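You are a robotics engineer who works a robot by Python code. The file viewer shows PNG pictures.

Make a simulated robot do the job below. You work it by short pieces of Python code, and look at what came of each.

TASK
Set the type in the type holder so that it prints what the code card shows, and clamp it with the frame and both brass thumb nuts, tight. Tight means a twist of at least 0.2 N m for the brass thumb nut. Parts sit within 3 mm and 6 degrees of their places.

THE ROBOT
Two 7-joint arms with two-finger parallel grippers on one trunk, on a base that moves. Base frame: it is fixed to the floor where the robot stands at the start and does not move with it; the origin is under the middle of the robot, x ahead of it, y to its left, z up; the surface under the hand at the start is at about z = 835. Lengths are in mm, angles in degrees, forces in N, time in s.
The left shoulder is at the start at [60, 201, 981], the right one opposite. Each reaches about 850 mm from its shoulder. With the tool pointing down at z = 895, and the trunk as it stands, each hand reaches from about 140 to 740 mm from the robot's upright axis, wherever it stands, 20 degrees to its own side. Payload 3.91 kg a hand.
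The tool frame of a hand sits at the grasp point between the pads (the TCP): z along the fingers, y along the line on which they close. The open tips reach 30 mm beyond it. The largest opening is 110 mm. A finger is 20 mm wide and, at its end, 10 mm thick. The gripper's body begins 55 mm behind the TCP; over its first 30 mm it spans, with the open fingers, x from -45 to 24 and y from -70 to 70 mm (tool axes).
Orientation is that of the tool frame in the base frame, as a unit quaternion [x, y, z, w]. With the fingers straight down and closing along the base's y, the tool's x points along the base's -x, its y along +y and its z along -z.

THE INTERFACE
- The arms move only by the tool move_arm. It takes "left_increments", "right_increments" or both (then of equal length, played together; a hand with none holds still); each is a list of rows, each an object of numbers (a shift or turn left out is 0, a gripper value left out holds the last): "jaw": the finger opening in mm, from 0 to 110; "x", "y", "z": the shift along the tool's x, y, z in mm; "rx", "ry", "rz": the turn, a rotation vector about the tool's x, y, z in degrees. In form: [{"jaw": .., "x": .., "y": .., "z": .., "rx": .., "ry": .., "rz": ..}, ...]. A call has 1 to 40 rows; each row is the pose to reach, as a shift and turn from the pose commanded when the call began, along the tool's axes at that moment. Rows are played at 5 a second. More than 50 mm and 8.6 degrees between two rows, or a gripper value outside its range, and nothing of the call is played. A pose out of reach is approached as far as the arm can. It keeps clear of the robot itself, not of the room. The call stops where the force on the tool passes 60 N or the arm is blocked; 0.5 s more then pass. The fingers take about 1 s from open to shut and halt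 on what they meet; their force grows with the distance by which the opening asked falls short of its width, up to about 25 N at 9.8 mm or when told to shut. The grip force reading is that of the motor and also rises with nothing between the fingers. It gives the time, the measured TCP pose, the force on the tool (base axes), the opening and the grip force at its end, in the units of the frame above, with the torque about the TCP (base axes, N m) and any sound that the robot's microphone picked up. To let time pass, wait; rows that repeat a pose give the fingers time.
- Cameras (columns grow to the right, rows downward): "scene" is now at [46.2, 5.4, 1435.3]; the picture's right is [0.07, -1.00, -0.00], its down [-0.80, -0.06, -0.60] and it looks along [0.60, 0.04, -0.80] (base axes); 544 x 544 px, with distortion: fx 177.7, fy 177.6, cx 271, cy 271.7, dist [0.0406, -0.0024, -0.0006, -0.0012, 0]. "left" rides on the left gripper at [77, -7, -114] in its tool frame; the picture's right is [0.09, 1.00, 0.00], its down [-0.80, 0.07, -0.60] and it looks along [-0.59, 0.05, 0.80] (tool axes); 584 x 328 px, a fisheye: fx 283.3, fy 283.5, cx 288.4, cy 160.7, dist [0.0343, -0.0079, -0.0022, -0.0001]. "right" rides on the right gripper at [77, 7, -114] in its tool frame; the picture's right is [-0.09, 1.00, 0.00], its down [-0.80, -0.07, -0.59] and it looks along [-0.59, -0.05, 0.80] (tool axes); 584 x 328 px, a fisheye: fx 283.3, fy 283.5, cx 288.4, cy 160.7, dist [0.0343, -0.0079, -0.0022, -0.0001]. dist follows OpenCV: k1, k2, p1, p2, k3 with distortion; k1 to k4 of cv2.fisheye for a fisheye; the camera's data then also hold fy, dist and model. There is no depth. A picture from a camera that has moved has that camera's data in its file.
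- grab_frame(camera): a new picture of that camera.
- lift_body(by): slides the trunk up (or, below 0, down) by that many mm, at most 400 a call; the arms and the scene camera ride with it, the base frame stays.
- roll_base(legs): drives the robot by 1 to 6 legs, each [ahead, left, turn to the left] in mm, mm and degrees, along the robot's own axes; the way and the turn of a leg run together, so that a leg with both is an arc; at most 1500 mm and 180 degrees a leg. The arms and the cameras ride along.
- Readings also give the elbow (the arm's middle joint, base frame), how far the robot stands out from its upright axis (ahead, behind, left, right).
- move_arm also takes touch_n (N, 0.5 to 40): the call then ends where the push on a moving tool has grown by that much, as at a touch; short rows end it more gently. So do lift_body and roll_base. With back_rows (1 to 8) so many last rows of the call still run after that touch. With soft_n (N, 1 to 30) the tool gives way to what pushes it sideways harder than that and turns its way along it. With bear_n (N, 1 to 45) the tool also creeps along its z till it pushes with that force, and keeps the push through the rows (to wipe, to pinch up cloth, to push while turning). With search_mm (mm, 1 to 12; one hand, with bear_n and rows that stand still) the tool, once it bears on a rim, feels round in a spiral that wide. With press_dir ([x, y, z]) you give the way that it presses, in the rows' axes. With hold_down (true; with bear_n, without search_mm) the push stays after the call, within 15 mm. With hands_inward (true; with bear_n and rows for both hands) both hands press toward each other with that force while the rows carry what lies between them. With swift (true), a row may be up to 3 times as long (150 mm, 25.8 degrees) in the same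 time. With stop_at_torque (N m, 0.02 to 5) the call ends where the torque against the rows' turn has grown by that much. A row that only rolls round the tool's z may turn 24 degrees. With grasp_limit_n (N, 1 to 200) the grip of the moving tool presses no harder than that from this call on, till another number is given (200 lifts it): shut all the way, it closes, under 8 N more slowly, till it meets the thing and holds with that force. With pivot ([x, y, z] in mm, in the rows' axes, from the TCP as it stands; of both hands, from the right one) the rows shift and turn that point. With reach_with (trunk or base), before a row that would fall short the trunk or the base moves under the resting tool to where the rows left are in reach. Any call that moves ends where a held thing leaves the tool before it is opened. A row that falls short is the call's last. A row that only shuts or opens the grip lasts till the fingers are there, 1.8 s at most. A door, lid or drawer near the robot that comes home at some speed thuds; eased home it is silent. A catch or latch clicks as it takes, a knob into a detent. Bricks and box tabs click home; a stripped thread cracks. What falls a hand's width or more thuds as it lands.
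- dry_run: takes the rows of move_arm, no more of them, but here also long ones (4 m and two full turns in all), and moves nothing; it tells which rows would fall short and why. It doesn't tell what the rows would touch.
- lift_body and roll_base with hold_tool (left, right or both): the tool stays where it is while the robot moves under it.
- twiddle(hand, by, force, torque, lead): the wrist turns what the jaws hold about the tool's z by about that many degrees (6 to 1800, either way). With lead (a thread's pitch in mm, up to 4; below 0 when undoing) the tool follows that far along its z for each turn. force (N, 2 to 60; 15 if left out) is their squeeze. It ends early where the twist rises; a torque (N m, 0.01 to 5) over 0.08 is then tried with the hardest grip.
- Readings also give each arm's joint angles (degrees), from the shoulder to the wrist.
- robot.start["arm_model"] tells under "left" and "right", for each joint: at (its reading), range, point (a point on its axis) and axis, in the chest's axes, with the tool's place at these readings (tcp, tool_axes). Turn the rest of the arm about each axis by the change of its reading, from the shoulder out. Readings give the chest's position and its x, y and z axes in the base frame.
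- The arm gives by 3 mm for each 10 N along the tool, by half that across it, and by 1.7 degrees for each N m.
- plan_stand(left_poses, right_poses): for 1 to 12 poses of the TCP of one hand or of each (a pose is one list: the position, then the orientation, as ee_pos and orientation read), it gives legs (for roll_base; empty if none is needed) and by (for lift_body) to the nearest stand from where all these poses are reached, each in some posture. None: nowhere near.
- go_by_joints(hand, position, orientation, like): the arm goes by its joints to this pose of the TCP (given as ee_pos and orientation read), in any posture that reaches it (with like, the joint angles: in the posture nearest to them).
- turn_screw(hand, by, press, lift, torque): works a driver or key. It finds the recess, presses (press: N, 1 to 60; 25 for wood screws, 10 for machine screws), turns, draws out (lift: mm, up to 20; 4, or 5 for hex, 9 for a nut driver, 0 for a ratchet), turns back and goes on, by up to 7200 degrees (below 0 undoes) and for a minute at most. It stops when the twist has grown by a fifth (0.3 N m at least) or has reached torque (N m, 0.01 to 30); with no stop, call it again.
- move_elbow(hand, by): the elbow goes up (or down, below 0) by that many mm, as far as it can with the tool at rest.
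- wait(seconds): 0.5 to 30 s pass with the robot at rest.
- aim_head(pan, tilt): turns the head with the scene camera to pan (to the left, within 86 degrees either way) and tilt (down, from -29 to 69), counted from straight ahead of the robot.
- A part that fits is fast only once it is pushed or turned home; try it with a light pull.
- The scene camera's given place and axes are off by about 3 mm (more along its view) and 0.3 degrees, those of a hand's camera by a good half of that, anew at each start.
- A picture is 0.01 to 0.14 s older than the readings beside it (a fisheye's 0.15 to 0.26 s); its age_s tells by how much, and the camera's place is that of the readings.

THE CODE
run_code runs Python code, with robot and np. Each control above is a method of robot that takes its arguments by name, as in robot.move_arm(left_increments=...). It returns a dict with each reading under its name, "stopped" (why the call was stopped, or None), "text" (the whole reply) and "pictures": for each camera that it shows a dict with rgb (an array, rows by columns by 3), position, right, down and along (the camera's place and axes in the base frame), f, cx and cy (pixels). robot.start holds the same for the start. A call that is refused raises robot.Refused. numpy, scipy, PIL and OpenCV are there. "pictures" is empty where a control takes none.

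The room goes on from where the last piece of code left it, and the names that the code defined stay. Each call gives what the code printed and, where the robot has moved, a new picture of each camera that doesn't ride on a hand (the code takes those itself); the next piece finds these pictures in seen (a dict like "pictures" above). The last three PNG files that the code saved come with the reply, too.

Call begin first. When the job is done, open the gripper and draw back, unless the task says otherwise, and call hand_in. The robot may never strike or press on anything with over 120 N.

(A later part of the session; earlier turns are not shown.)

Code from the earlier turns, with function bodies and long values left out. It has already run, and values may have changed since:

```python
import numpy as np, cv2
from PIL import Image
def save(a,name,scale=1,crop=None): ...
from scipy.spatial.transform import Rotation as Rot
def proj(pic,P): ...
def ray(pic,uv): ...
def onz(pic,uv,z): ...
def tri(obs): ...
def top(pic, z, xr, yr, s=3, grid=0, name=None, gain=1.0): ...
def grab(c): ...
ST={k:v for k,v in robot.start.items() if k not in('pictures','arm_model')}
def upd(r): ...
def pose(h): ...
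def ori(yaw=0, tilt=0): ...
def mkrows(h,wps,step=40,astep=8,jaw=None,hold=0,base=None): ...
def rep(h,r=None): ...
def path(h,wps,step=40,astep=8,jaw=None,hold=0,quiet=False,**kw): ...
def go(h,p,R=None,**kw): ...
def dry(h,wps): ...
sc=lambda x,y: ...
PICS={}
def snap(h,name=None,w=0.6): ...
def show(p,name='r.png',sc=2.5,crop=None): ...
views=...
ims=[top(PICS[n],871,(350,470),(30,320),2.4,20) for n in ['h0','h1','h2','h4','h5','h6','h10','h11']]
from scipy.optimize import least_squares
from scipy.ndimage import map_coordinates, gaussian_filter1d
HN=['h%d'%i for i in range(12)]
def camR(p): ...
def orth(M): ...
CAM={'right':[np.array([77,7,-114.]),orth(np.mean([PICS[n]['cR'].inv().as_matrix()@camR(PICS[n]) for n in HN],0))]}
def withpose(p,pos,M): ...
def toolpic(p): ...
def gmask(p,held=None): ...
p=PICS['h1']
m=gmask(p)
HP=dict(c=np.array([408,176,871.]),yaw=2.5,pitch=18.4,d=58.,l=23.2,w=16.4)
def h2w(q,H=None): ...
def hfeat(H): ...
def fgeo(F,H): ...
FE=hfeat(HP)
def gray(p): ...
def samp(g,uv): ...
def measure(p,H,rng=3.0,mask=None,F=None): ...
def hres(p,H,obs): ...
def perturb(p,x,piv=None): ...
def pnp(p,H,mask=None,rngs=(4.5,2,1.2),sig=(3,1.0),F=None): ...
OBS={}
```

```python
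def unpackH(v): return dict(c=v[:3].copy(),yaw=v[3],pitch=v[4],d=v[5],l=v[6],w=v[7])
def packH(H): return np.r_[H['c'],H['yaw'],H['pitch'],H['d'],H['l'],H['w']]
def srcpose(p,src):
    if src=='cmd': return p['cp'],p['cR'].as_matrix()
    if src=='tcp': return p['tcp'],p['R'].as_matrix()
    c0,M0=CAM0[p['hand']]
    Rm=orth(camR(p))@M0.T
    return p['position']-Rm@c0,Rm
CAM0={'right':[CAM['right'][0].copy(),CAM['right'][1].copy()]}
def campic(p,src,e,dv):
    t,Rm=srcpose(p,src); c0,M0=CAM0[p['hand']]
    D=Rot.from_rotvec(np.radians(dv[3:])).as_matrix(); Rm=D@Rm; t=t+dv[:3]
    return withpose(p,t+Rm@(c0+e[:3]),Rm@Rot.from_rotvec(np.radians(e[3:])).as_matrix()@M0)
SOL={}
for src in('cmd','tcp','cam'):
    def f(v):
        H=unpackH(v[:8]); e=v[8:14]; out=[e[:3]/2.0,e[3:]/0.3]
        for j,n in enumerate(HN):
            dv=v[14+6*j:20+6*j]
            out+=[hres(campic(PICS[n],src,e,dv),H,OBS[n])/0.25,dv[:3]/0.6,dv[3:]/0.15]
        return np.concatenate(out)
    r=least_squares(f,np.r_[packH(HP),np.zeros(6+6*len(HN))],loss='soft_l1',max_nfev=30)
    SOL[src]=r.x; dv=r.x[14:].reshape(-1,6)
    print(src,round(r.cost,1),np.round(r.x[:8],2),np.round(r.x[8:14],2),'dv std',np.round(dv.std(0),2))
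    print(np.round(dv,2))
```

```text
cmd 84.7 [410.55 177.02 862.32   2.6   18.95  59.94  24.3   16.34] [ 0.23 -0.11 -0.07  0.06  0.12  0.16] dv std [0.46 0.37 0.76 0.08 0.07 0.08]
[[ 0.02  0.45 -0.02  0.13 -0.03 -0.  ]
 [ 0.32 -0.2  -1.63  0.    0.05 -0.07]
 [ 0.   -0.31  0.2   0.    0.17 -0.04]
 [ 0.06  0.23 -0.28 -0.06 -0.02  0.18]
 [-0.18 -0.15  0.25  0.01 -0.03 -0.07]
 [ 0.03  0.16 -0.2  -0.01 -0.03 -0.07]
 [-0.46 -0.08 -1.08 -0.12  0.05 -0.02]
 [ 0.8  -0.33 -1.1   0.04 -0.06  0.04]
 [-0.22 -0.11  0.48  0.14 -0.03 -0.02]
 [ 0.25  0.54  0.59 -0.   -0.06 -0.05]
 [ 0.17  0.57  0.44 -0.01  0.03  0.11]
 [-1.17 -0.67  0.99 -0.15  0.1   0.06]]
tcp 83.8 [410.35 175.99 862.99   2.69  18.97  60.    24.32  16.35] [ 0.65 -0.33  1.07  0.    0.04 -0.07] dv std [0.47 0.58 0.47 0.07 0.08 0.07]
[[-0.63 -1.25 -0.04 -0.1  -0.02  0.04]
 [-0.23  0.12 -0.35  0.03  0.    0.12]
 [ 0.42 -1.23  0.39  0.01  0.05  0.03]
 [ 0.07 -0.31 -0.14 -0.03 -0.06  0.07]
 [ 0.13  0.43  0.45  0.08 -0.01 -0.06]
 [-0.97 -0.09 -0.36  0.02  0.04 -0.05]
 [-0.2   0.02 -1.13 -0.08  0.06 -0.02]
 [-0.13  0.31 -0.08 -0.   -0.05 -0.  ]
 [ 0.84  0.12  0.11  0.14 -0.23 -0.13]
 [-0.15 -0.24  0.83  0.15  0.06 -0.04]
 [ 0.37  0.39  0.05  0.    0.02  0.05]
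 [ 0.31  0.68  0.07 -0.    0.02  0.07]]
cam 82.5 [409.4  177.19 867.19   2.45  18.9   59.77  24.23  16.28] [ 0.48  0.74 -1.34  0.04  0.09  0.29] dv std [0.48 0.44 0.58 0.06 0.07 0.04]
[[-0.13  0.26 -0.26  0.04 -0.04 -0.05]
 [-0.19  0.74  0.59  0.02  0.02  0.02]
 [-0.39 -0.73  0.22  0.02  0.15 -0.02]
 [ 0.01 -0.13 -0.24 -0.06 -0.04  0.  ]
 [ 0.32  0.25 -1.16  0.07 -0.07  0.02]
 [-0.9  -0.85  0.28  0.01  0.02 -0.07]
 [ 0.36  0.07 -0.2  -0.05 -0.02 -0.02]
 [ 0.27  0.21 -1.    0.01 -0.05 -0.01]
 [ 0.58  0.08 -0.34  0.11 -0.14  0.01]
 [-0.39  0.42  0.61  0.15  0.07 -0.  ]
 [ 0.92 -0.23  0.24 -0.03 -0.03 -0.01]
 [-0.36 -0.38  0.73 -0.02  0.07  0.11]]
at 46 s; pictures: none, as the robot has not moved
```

```python
def f(v):
    H=unpackH(v[:8]); e=v[8:14]; out=[e[:3]/2.0,e[3:]/0.3,[(v[4]-19)/0.005,(v[5]-60)/0.01]]
    for j,n in enumerate(HN):
        dv=v[14+6*j:20+6*j]
        out+=[hres(campic(PICS[n],'tcp',e,dv),H,OBS[n])/0.25,dv[:3]/0.6,dv[3:]/0.12]
    return np.concatenate(out)
r=least_squares(f,SOL['tcp'],loss='soft_l1',x_scale='jac',max_nfev=60); print(r.cost,r.status,np.round(r.x[:14],2))
HP=unpackH(r.x[:8]); e=r.x[8:14]
CAM['right']=[CAM0['right'][0]+e[:3],Rot.from_rotvec(np.radians(e[3:])).as_matrix()@CAM0['right'][1]]
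def calpic(p):
    c,M=CAM[p['hand']]; Rm=p['R'].as_matrix()
    return withpose(p,p['tcp']+Rm@c,Rm@M)
go('right',(413,-60,945),ori(90,0),hold=1); a=snap('right','t5')
go('right',(413,-190,945),ori(90,0),hold=1); b=snap('right','t6')
go('right',(413,-320,945),ori(90,0),hold=1); c=snap('right','t7')
show(a,'r.png');show(b,'r2.png',6,(170,125,420,328));show(c,'r3.png',6,(170,125,420,328))
```

```text
86.86534071809959 3 [ 4.1034e+02  1.7600e+02  8.6294e+02  2.6800e+00  1.9000e+01  6.0000e+01
  2.4340e+01  1.6300e+01  6.8000e-01 -3.4000e-01  9.7000e-01 -0.0000e+00
  5.0000e-02 -6.0000e-02]
right t 47.6 p [412.8 -60.  947.8] rpy [ 0.3  0.2 90. ] F [0.3, -0.7, -0.3] T [0.01, 0.02, -0.01] w 109.9 g 0.1 stop None 
right t 50.1 p [ 413.9 -190.8  945.7] rpy [ 0.4  0.2 90. ] F [0.9, -0.2, 0.5] T [-0.04, 0.0, -0.01] w 109.9 g 0.1 stop None 
right t 52.0 p [ 411.4 -318.8  946.4] rpy [ 0.3  0.2 90. ] F [-0.6, -0.3, -0.6] T [0.0, 0.01, -0.02] w 109.9 g 0.0 stop None
at 53 s; pictures: scene, r.png, r2.png, r3.png
```

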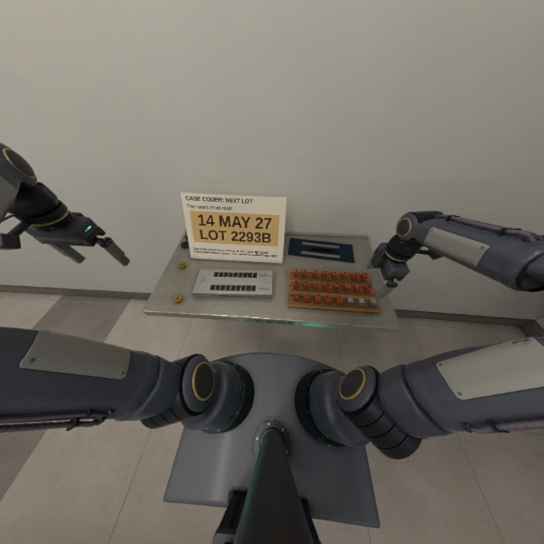

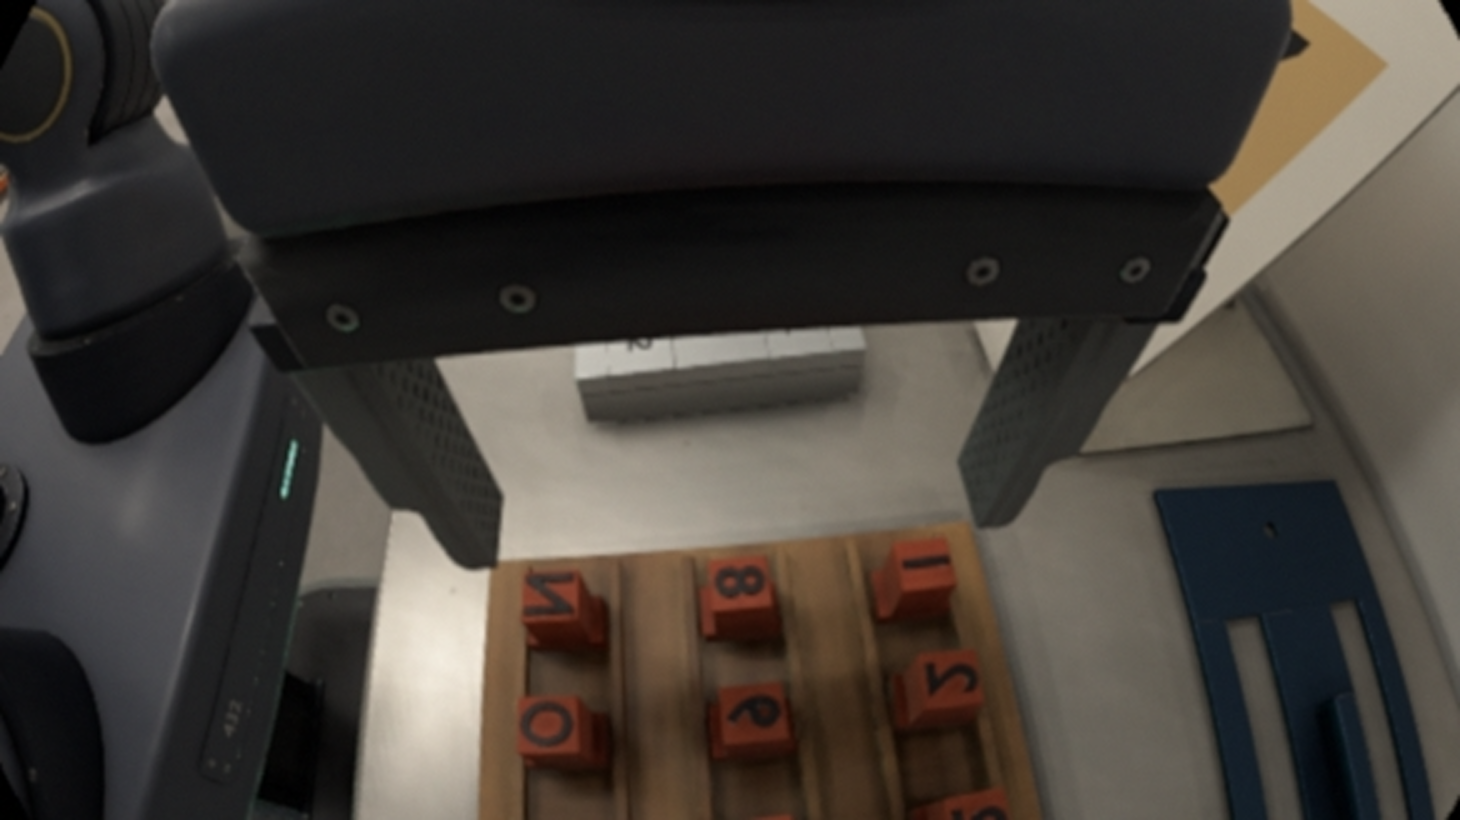

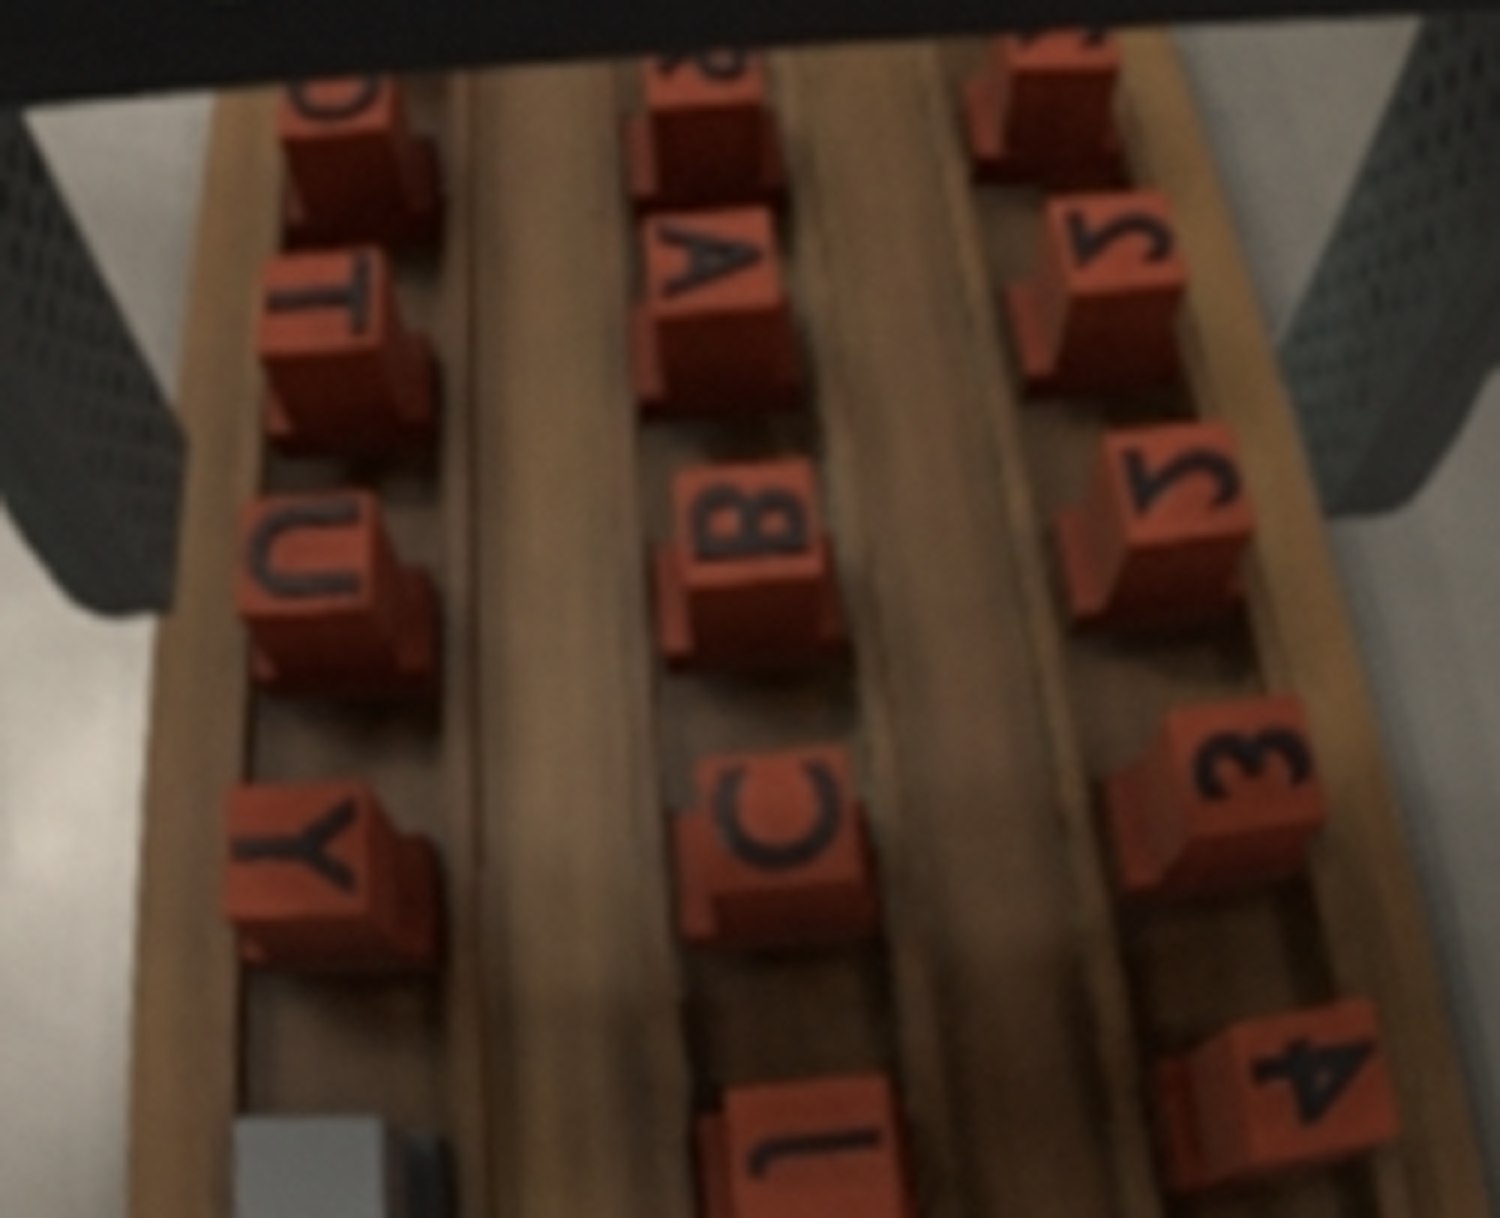

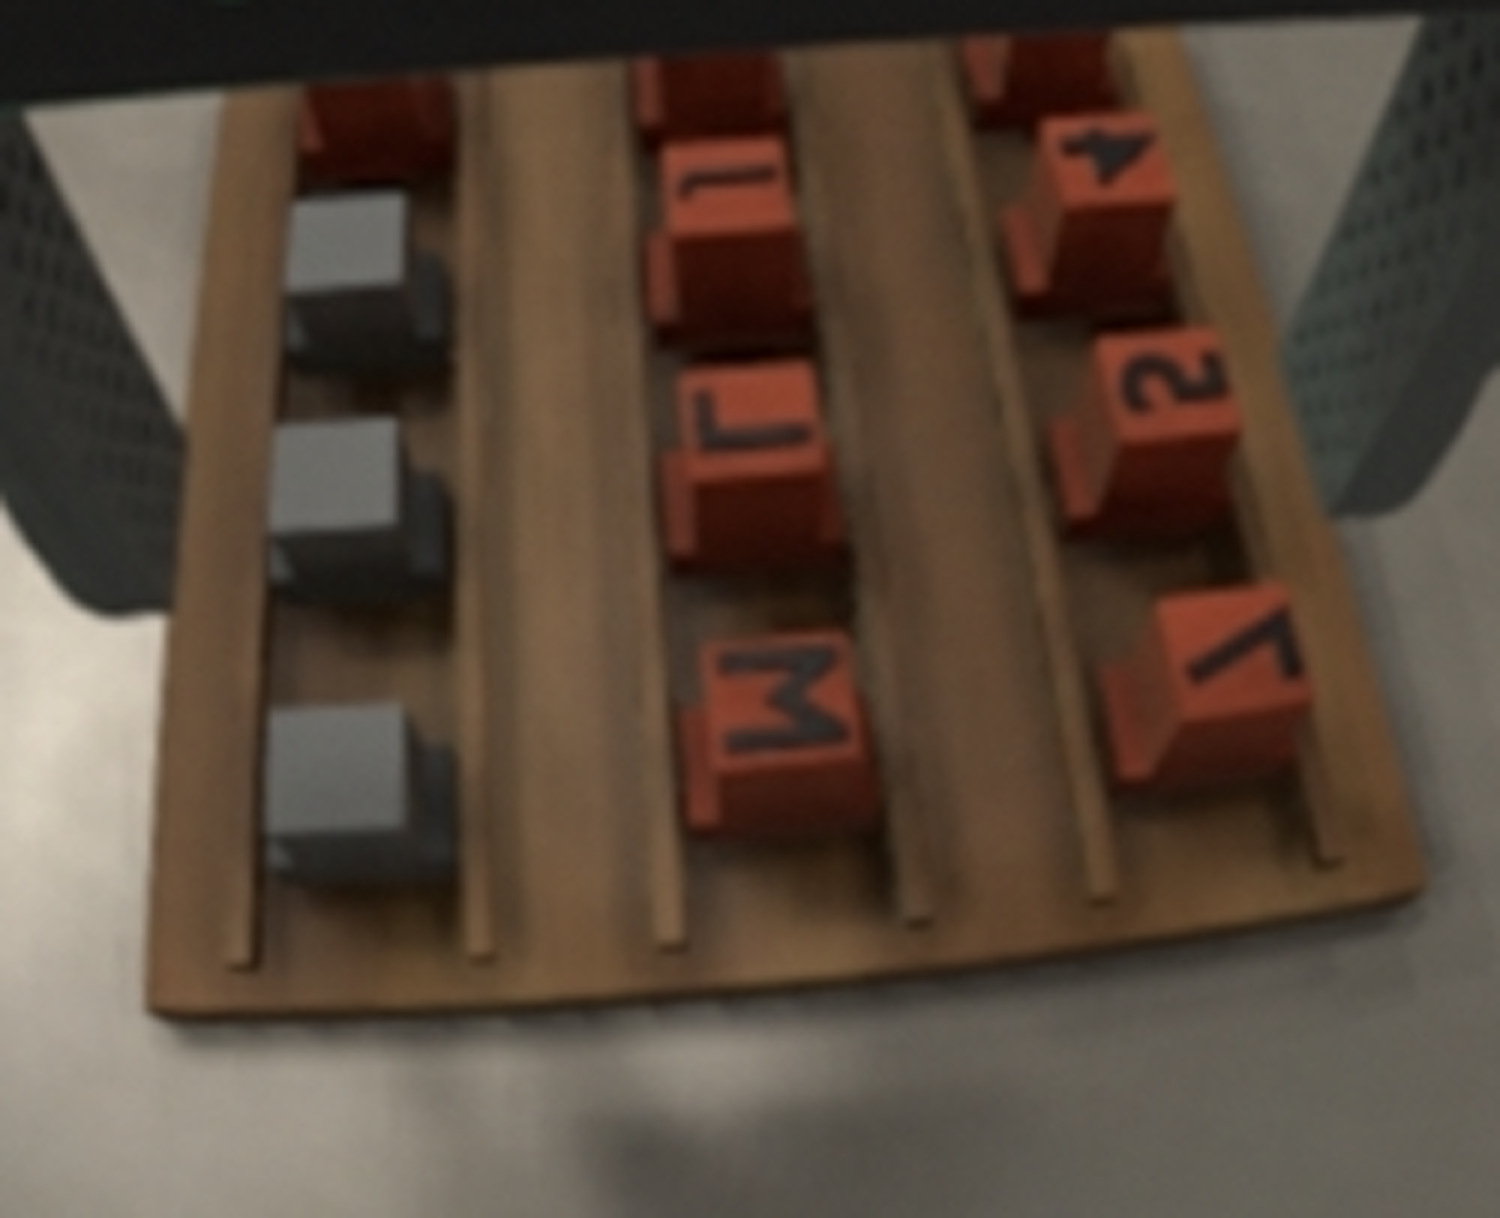

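```python
def uv6(x,y,sc=6,x0=170,y0=125): # from the flipped, cropped, enlarged picture to raw pixel
    return np.array([583-(x0+(x+.5)/sc-.5),327-(y0+(y+.5)/sc-.5)])
def uv25(x,y,sc=2.5): return uv6(x,y,sc,0,0)
c5,c6,c7=[calpic(PICS[n]) for n in('t5','t6','t7')]
print('4 top corner',tri([(c6,uv6(1376,998)),(c7,uv6(1155,112))]))
print('J top corner',tri([(c6,uv6(727,1085)),(c7,uv6(660,143))]),tri([(c6,uv6(892,1073)),(c7,uv6(782,134))]))
print('blank corner',tri([(c6,uv6(233,1120)),(c7,uv6(293,200))]),tri([(c6,uv6(385,1117)),(c7,uv6(407,190))]))
for z in(870,873,876):
    print(z,np.round(onz(c7,[uv6(680,371),uv6(812,360),uv6(831,463),uv6(692,476)],z),1).tolist())
for z in(840,843,846,849):
    print(z,'foot L',np.round(onz(c7,[uv6(665,455),uv6(671,562),uv6(846,545),uv6(673,578)],z),1).tolist())
ims=[top(q,873,(340,490),(-345,-35),4.4,20) for q in(c6,c7)]
Image.fromarray(np.vstack(ims)).save('t.png')
```

```text
4 top corner (array([ 477.94190643, -241.40021067,  874.32592953]), [array([ 0.8, -0.2]), array([-0.6,  0.2])])
J top corner (array([ 406.01431828, -241.12246609,  874.38732202]), [array([ 1.4, -0.1]), array([-1. ,  0.1])]) (array([ 423.32715632, -241.66564723,  875.15970043]), [array([ 1.4, -0.2]), array([-1. ,  0.1])])
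blank corner (array([ 351.61403664, -241.98966254,  868.87280225]), [array([0.8, 0. ]), array([-0.6, -0.1])]) (array([ 368.72725572, -241.84457025,  868.91891986]), [array([1.1, 0. ]), array([-0.8, -0. ])])
870 [[405.5, -276.6, 870.0], [423.0, -276.5, 870.0], [423.7, -292.1, 870.0], [406.0, -292.4, 870.0]]
873 [[405.5, -278.4, 873.0], [422.7, -278.3, 873.0], [423.5, -293.8, 873.0], [406.0, -294.0, 873.0]]
876 [[405.5, -280.3, 876.0], [422.5, -280.2, 876.0], [423.2, -295.4, 876.0], [406.0, -295.6, 876.0]]
840 foot L [[402.4, -272.2, 840.0], [402.1, -289.7, 840.0], [427.3, -289.3, 840.0], [402.2, -292.3, 840.0]]
843 foot L [[402.4, -273.9, 843.0], [402.2, -291.2, 843.0], [427.0, -290.8, 843.0], [402.3, -293.7, 843.0]]
846 foot L [[402.5, -275.5, 846.0], [402.2, -292.6, 846.0], [426.7, -292.2, 846.0], [402.3, -295.1, 846.0]]
849 foot L [[402.5, -277.2, 849.0], [402.3, -294.1, 849.0], [426.4, -293.7, 849.0], [402.4, -296.5, 849.0]]
at 53 s; pictures: t.png
```

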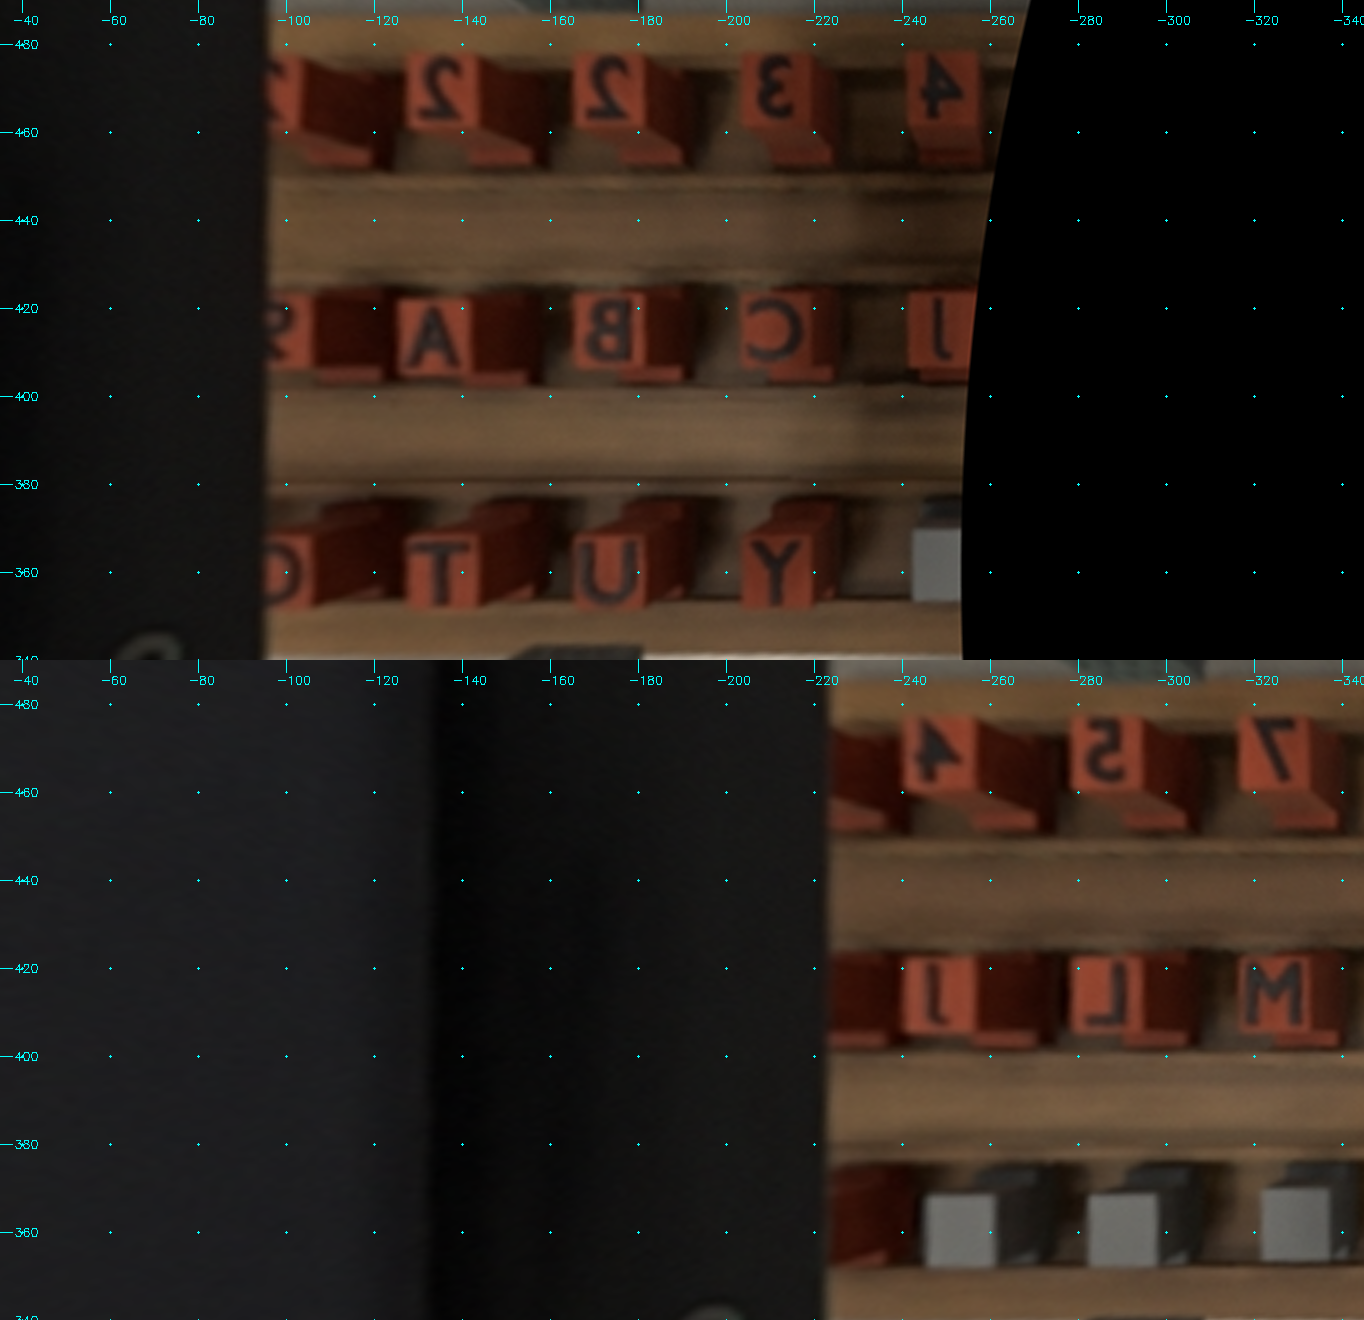

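```python
go('right',(430,-200,975),ori(0,0),quiet=True)
go('right',(414,-150,950),ori(-90,0),hold=1,quiet=True); a=snap('right','t8'); print(ST['right_joint angles'])
go('right',(414,-50,950),ori(-90,0),hold=1,quiet=True); b=snap('right','t9')
go('right',(469,-58,920),ori(-90,0),jaw=32,hold=4); c=snap('right','t10'); print(ST['right_joint angles'])
ims=[top(calpic(q),874,(340,490),(-345,-35),4.4,20) for q in(a,b)]
Image.fromarray(np.vstack(ims)).save('t.png')
show(c,'r.png');show(c,'r2.png',8,(220,130,360,260))
```

```text
[-7.4, 18.9, 12.0, 104.8, -25.1, 65.7, 121.3]
right t 61.8 p [469.2 -57.2 922. ] rpy [ -0.2  -0.2 -89.8] F [-0.2, -0.5, -0.4] T [-0.02, 0.0, 0.03] w 31.3 g 0.0 stop None 
[-15.1, 36.3, 13.4, 90.9, -28.4, 66.2, 131.1]
at 62 s; pictures: scene, t.png, r.png, r2.png
```

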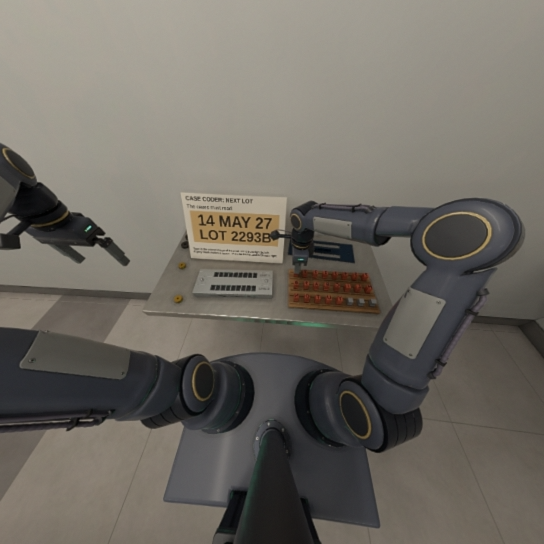

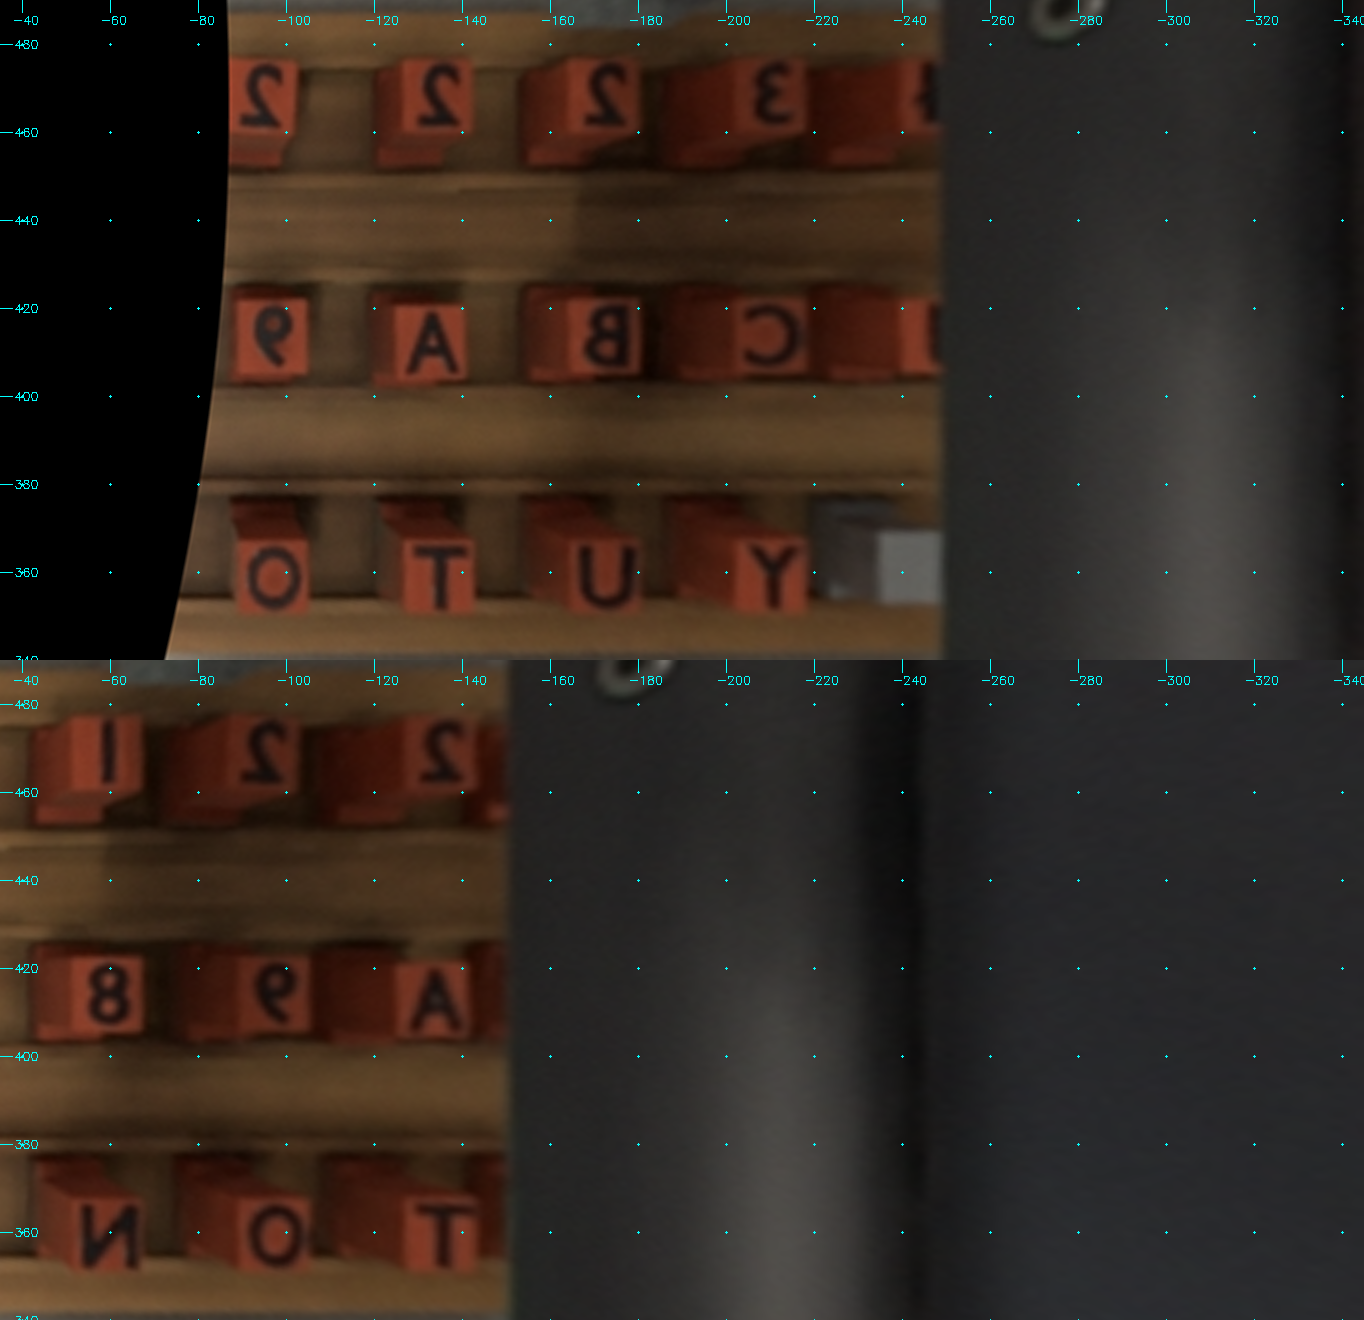

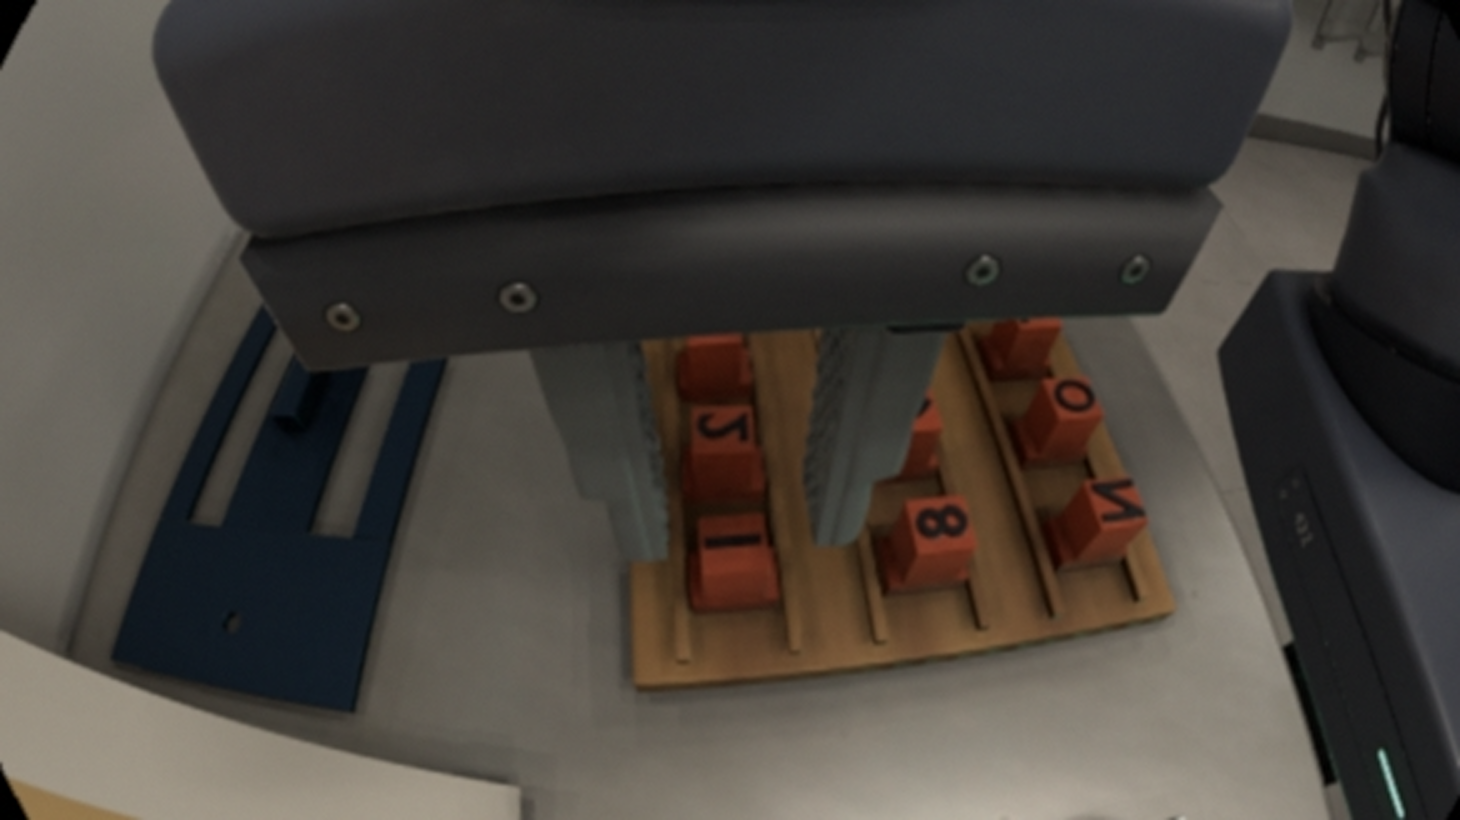

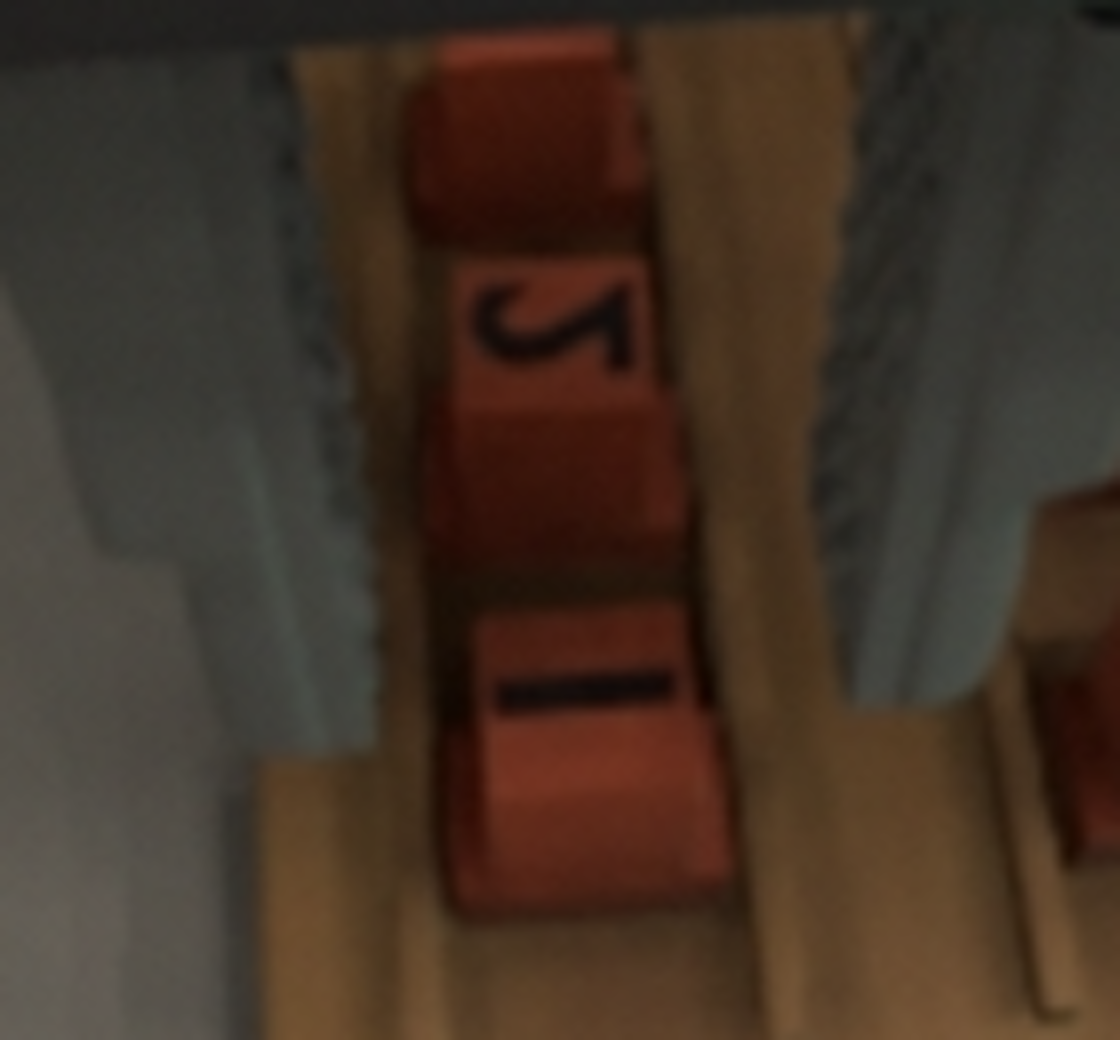

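```python
def uv8(x,y): return uv6(x,y,8,220,130)
tp=toolpic(PICS['t10'])
print('tips',np.round(onz(tp,[uv8(378,748),uv8(853,710)],30),1), np.round(onz(tp,[uv8(378,748),uv8(853,710)],28),1))
print('top1',np.round(onz(calpic(PICS['t10']),[uv8(472,617),uv8(683,601),uv8(706,776),uv8(486,795)],874),1))
TRAY={'1':(468.6,-59.2),'2a':(468.4,-94.8),'2b':(468.6,-134.8),'2c':(468.6,-172.8),'3':(468.6,-210.5),'4':(468.8,-248.8),'7':(468.8,-324.5),
 '9':(414,-97),'A':(413,-133.3),'B':(414.2,-172.8),'L':(414.3,-286.6),'M':(414.3,-324.5),'O':(360,-97.2),'T':(360,-135),'Y':(360,-210.8),'_a':(360,-249.5),'_b':(360,-287),'_c':(361,-325.5)}
go('right',(468.6,-58.2,885.5),ori(-90),step=10,touch_n=4,hold=1)
c=snap('right','g1'); rep('right')
show(c,'r2.png',8,(220,130,360,260))
```

```text
tips [[ 10.3  16.   30. ]
 [ 10.3 -17.2  30. ]] [[ 11.2  15.9  28. ]
 [ 11.3 -16.8  28. ]]
top1 [[478.2 -66.5 874. ]
 [461.1 -66.6 874. ]
 [461.  -51.  874. ]
 [478.  -50.8 874. ]]
right t 64.2 p [467.6 -56.9 886.2] rpy [ -0.2  -0.2 -89.8] F [-0.4, 0.1, 0.0] T [-0.02, 0.02, -0.01] w 31.3 g 0.1 stop None 
right t 64.8 p [467.4 -56.8 886.4] rpy [ -0.2  -0.2 -89.8] F [0.0, -0.1, -1.1] T [-0.01, 0.02, 0.0] w 31.3 g 0.0 stop None
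at 65 s; pictures: scene, r2.png
```

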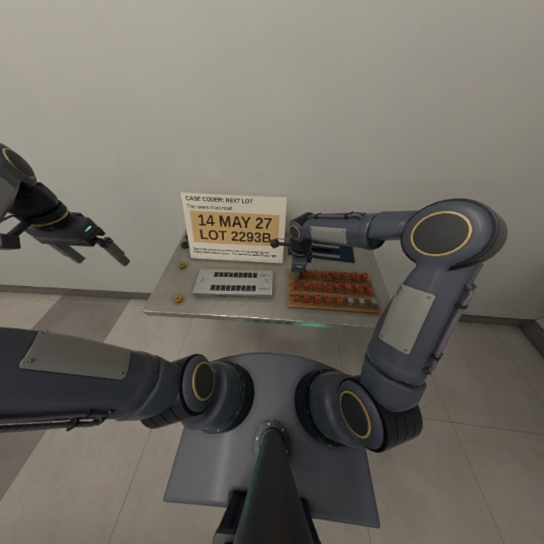

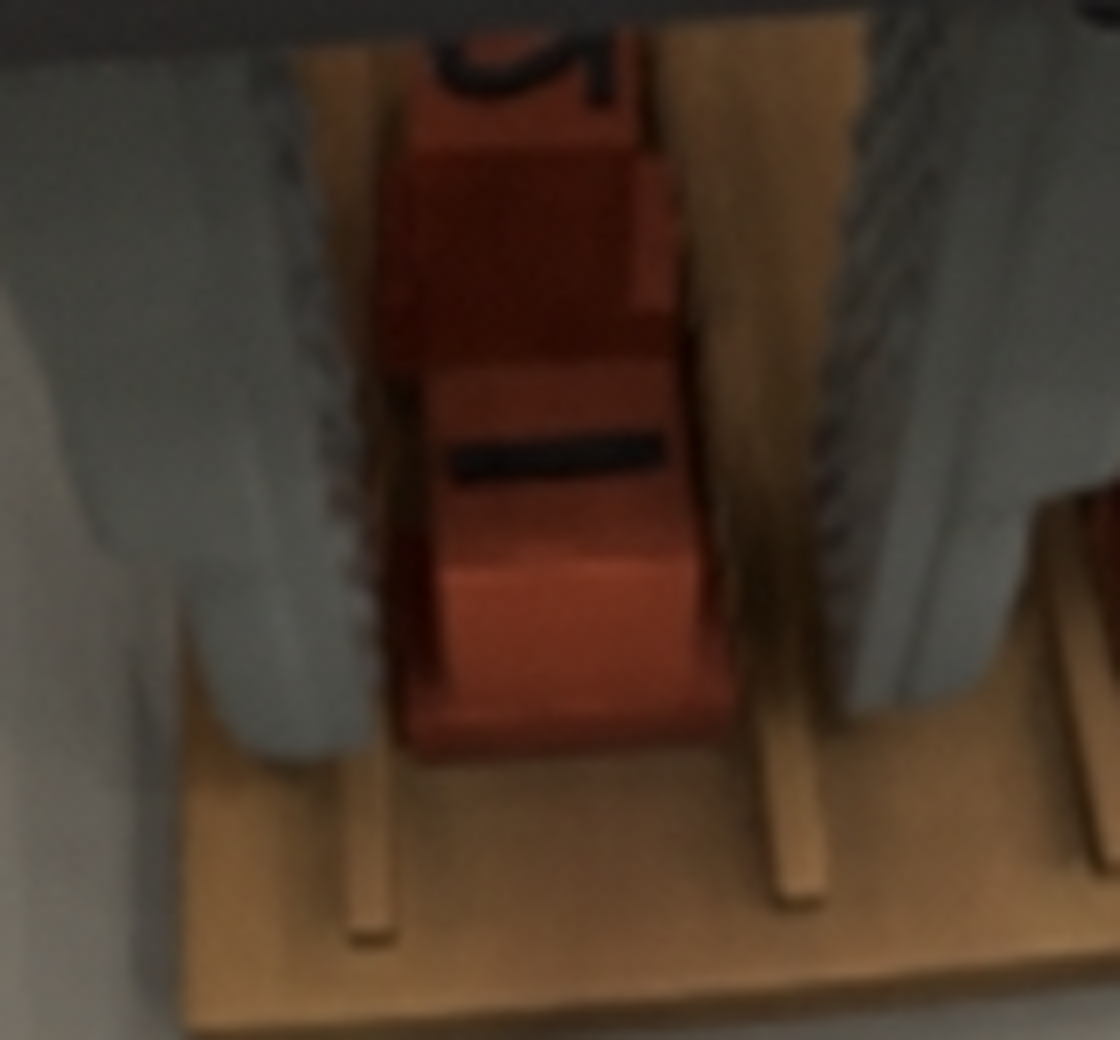

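```python
tp=toolpic(PICS['g1'])
for z in(11,12.5,14):
    print(z,np.round(onz(tp,[uv8(422,372),uv8(672,355),uv8(698,555),uv8(440,572)],z),1).tolist())
for z in(42,44,46):
    print(z,np.round(onz(tp,[uv8(410,763),uv8(733,742)],z),1).tolist())
def jaw(h,w,n=1,**kw):
    r=upd(robot.move_arm(**{h+'_increments':[dict(jaw=float(w))]*n},**kw)); return r
go('right',(470.2,-58.6,885.5),ori(-90),hold=1)
r=jaw('right',0,2,grasp_limit_n=20); rep('right')
c=snap('right','g2'); rep('right')
show(c,'r.png',8,(220,130,360,260))
go('right',(470.2,-58.6,930),ori(-90),step=15,hold=1)
c=snap('right','g3'); rep('right')
show(c,'r2.png',8,(220,130,360,260))
```

```text
11 [[-7.9, 10.9, 11.0], [-7.8, -5.8, 11.0], [7.6, -5.8, 11.0], [7.4, 10.4, 11.0]]
12.5 [[-8.9, 10.9, 12.5], [-8.8, -6.0, 12.5], [6.7, -6.0, 12.5], [6.6, 10.5, 12.5]]
14 [[-9.9, 11.0, 14.0], [-9.9, -6.1, 14.0], [5.9, -6.1, 14.0], [5.7, 10.5, 14.0]]
42 [[6.1, 14.5, 42.0], [6.4, -9.8, 42.0]]
44 [[5.2, 14.6, 44.0], [5.5, -10.0, 44.0]]
46 [[4.2, 14.7, 46.0], [4.6, -10.2, 46.0]]
right t 65.4 p [470.1 -59.4 887.4] rpy [ -0.2  -0.3 -89.8] F [0.8, -0.4, 0.1] T [0.02, 0.0, 0.02] w 31.3 g 0.1 stop None 
right t 66.8 p [469.6 -57.2 887.7] rpy [  0.1  -0.2 -89.8] F [0.5, 0.2, -0.5] T [0.01, 0.01, -0.03] w 16.2 g 18.3 stop None 
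right t 67.4 p [469.6 -57.1 887.7] rpy [  0.1  -0.2 -89.8] F [0.5, -0.1, 0.4] T [-0.01, 0.01, 0.03] w 16.2 g 18.9 stop None 
right t 68.6 p [469.1 -57.  932.9] rpy [  0.1  -0.2 -89.8] F [-0.1, 0.2, 0.3] T [-0.01, -0.01, -0.01] w 16.2 g 18.4 stop None 
right t 69.2 p [469.  -57.1 932.6] rpy [  0.1  -0.2 -89.8] F [0.2, 1.4, 0.0] T [0.0, 0.03, -0.01] w 16.2 g 17.7 stop None
at 69 s; pictures: scene, r.png, r2.png
```

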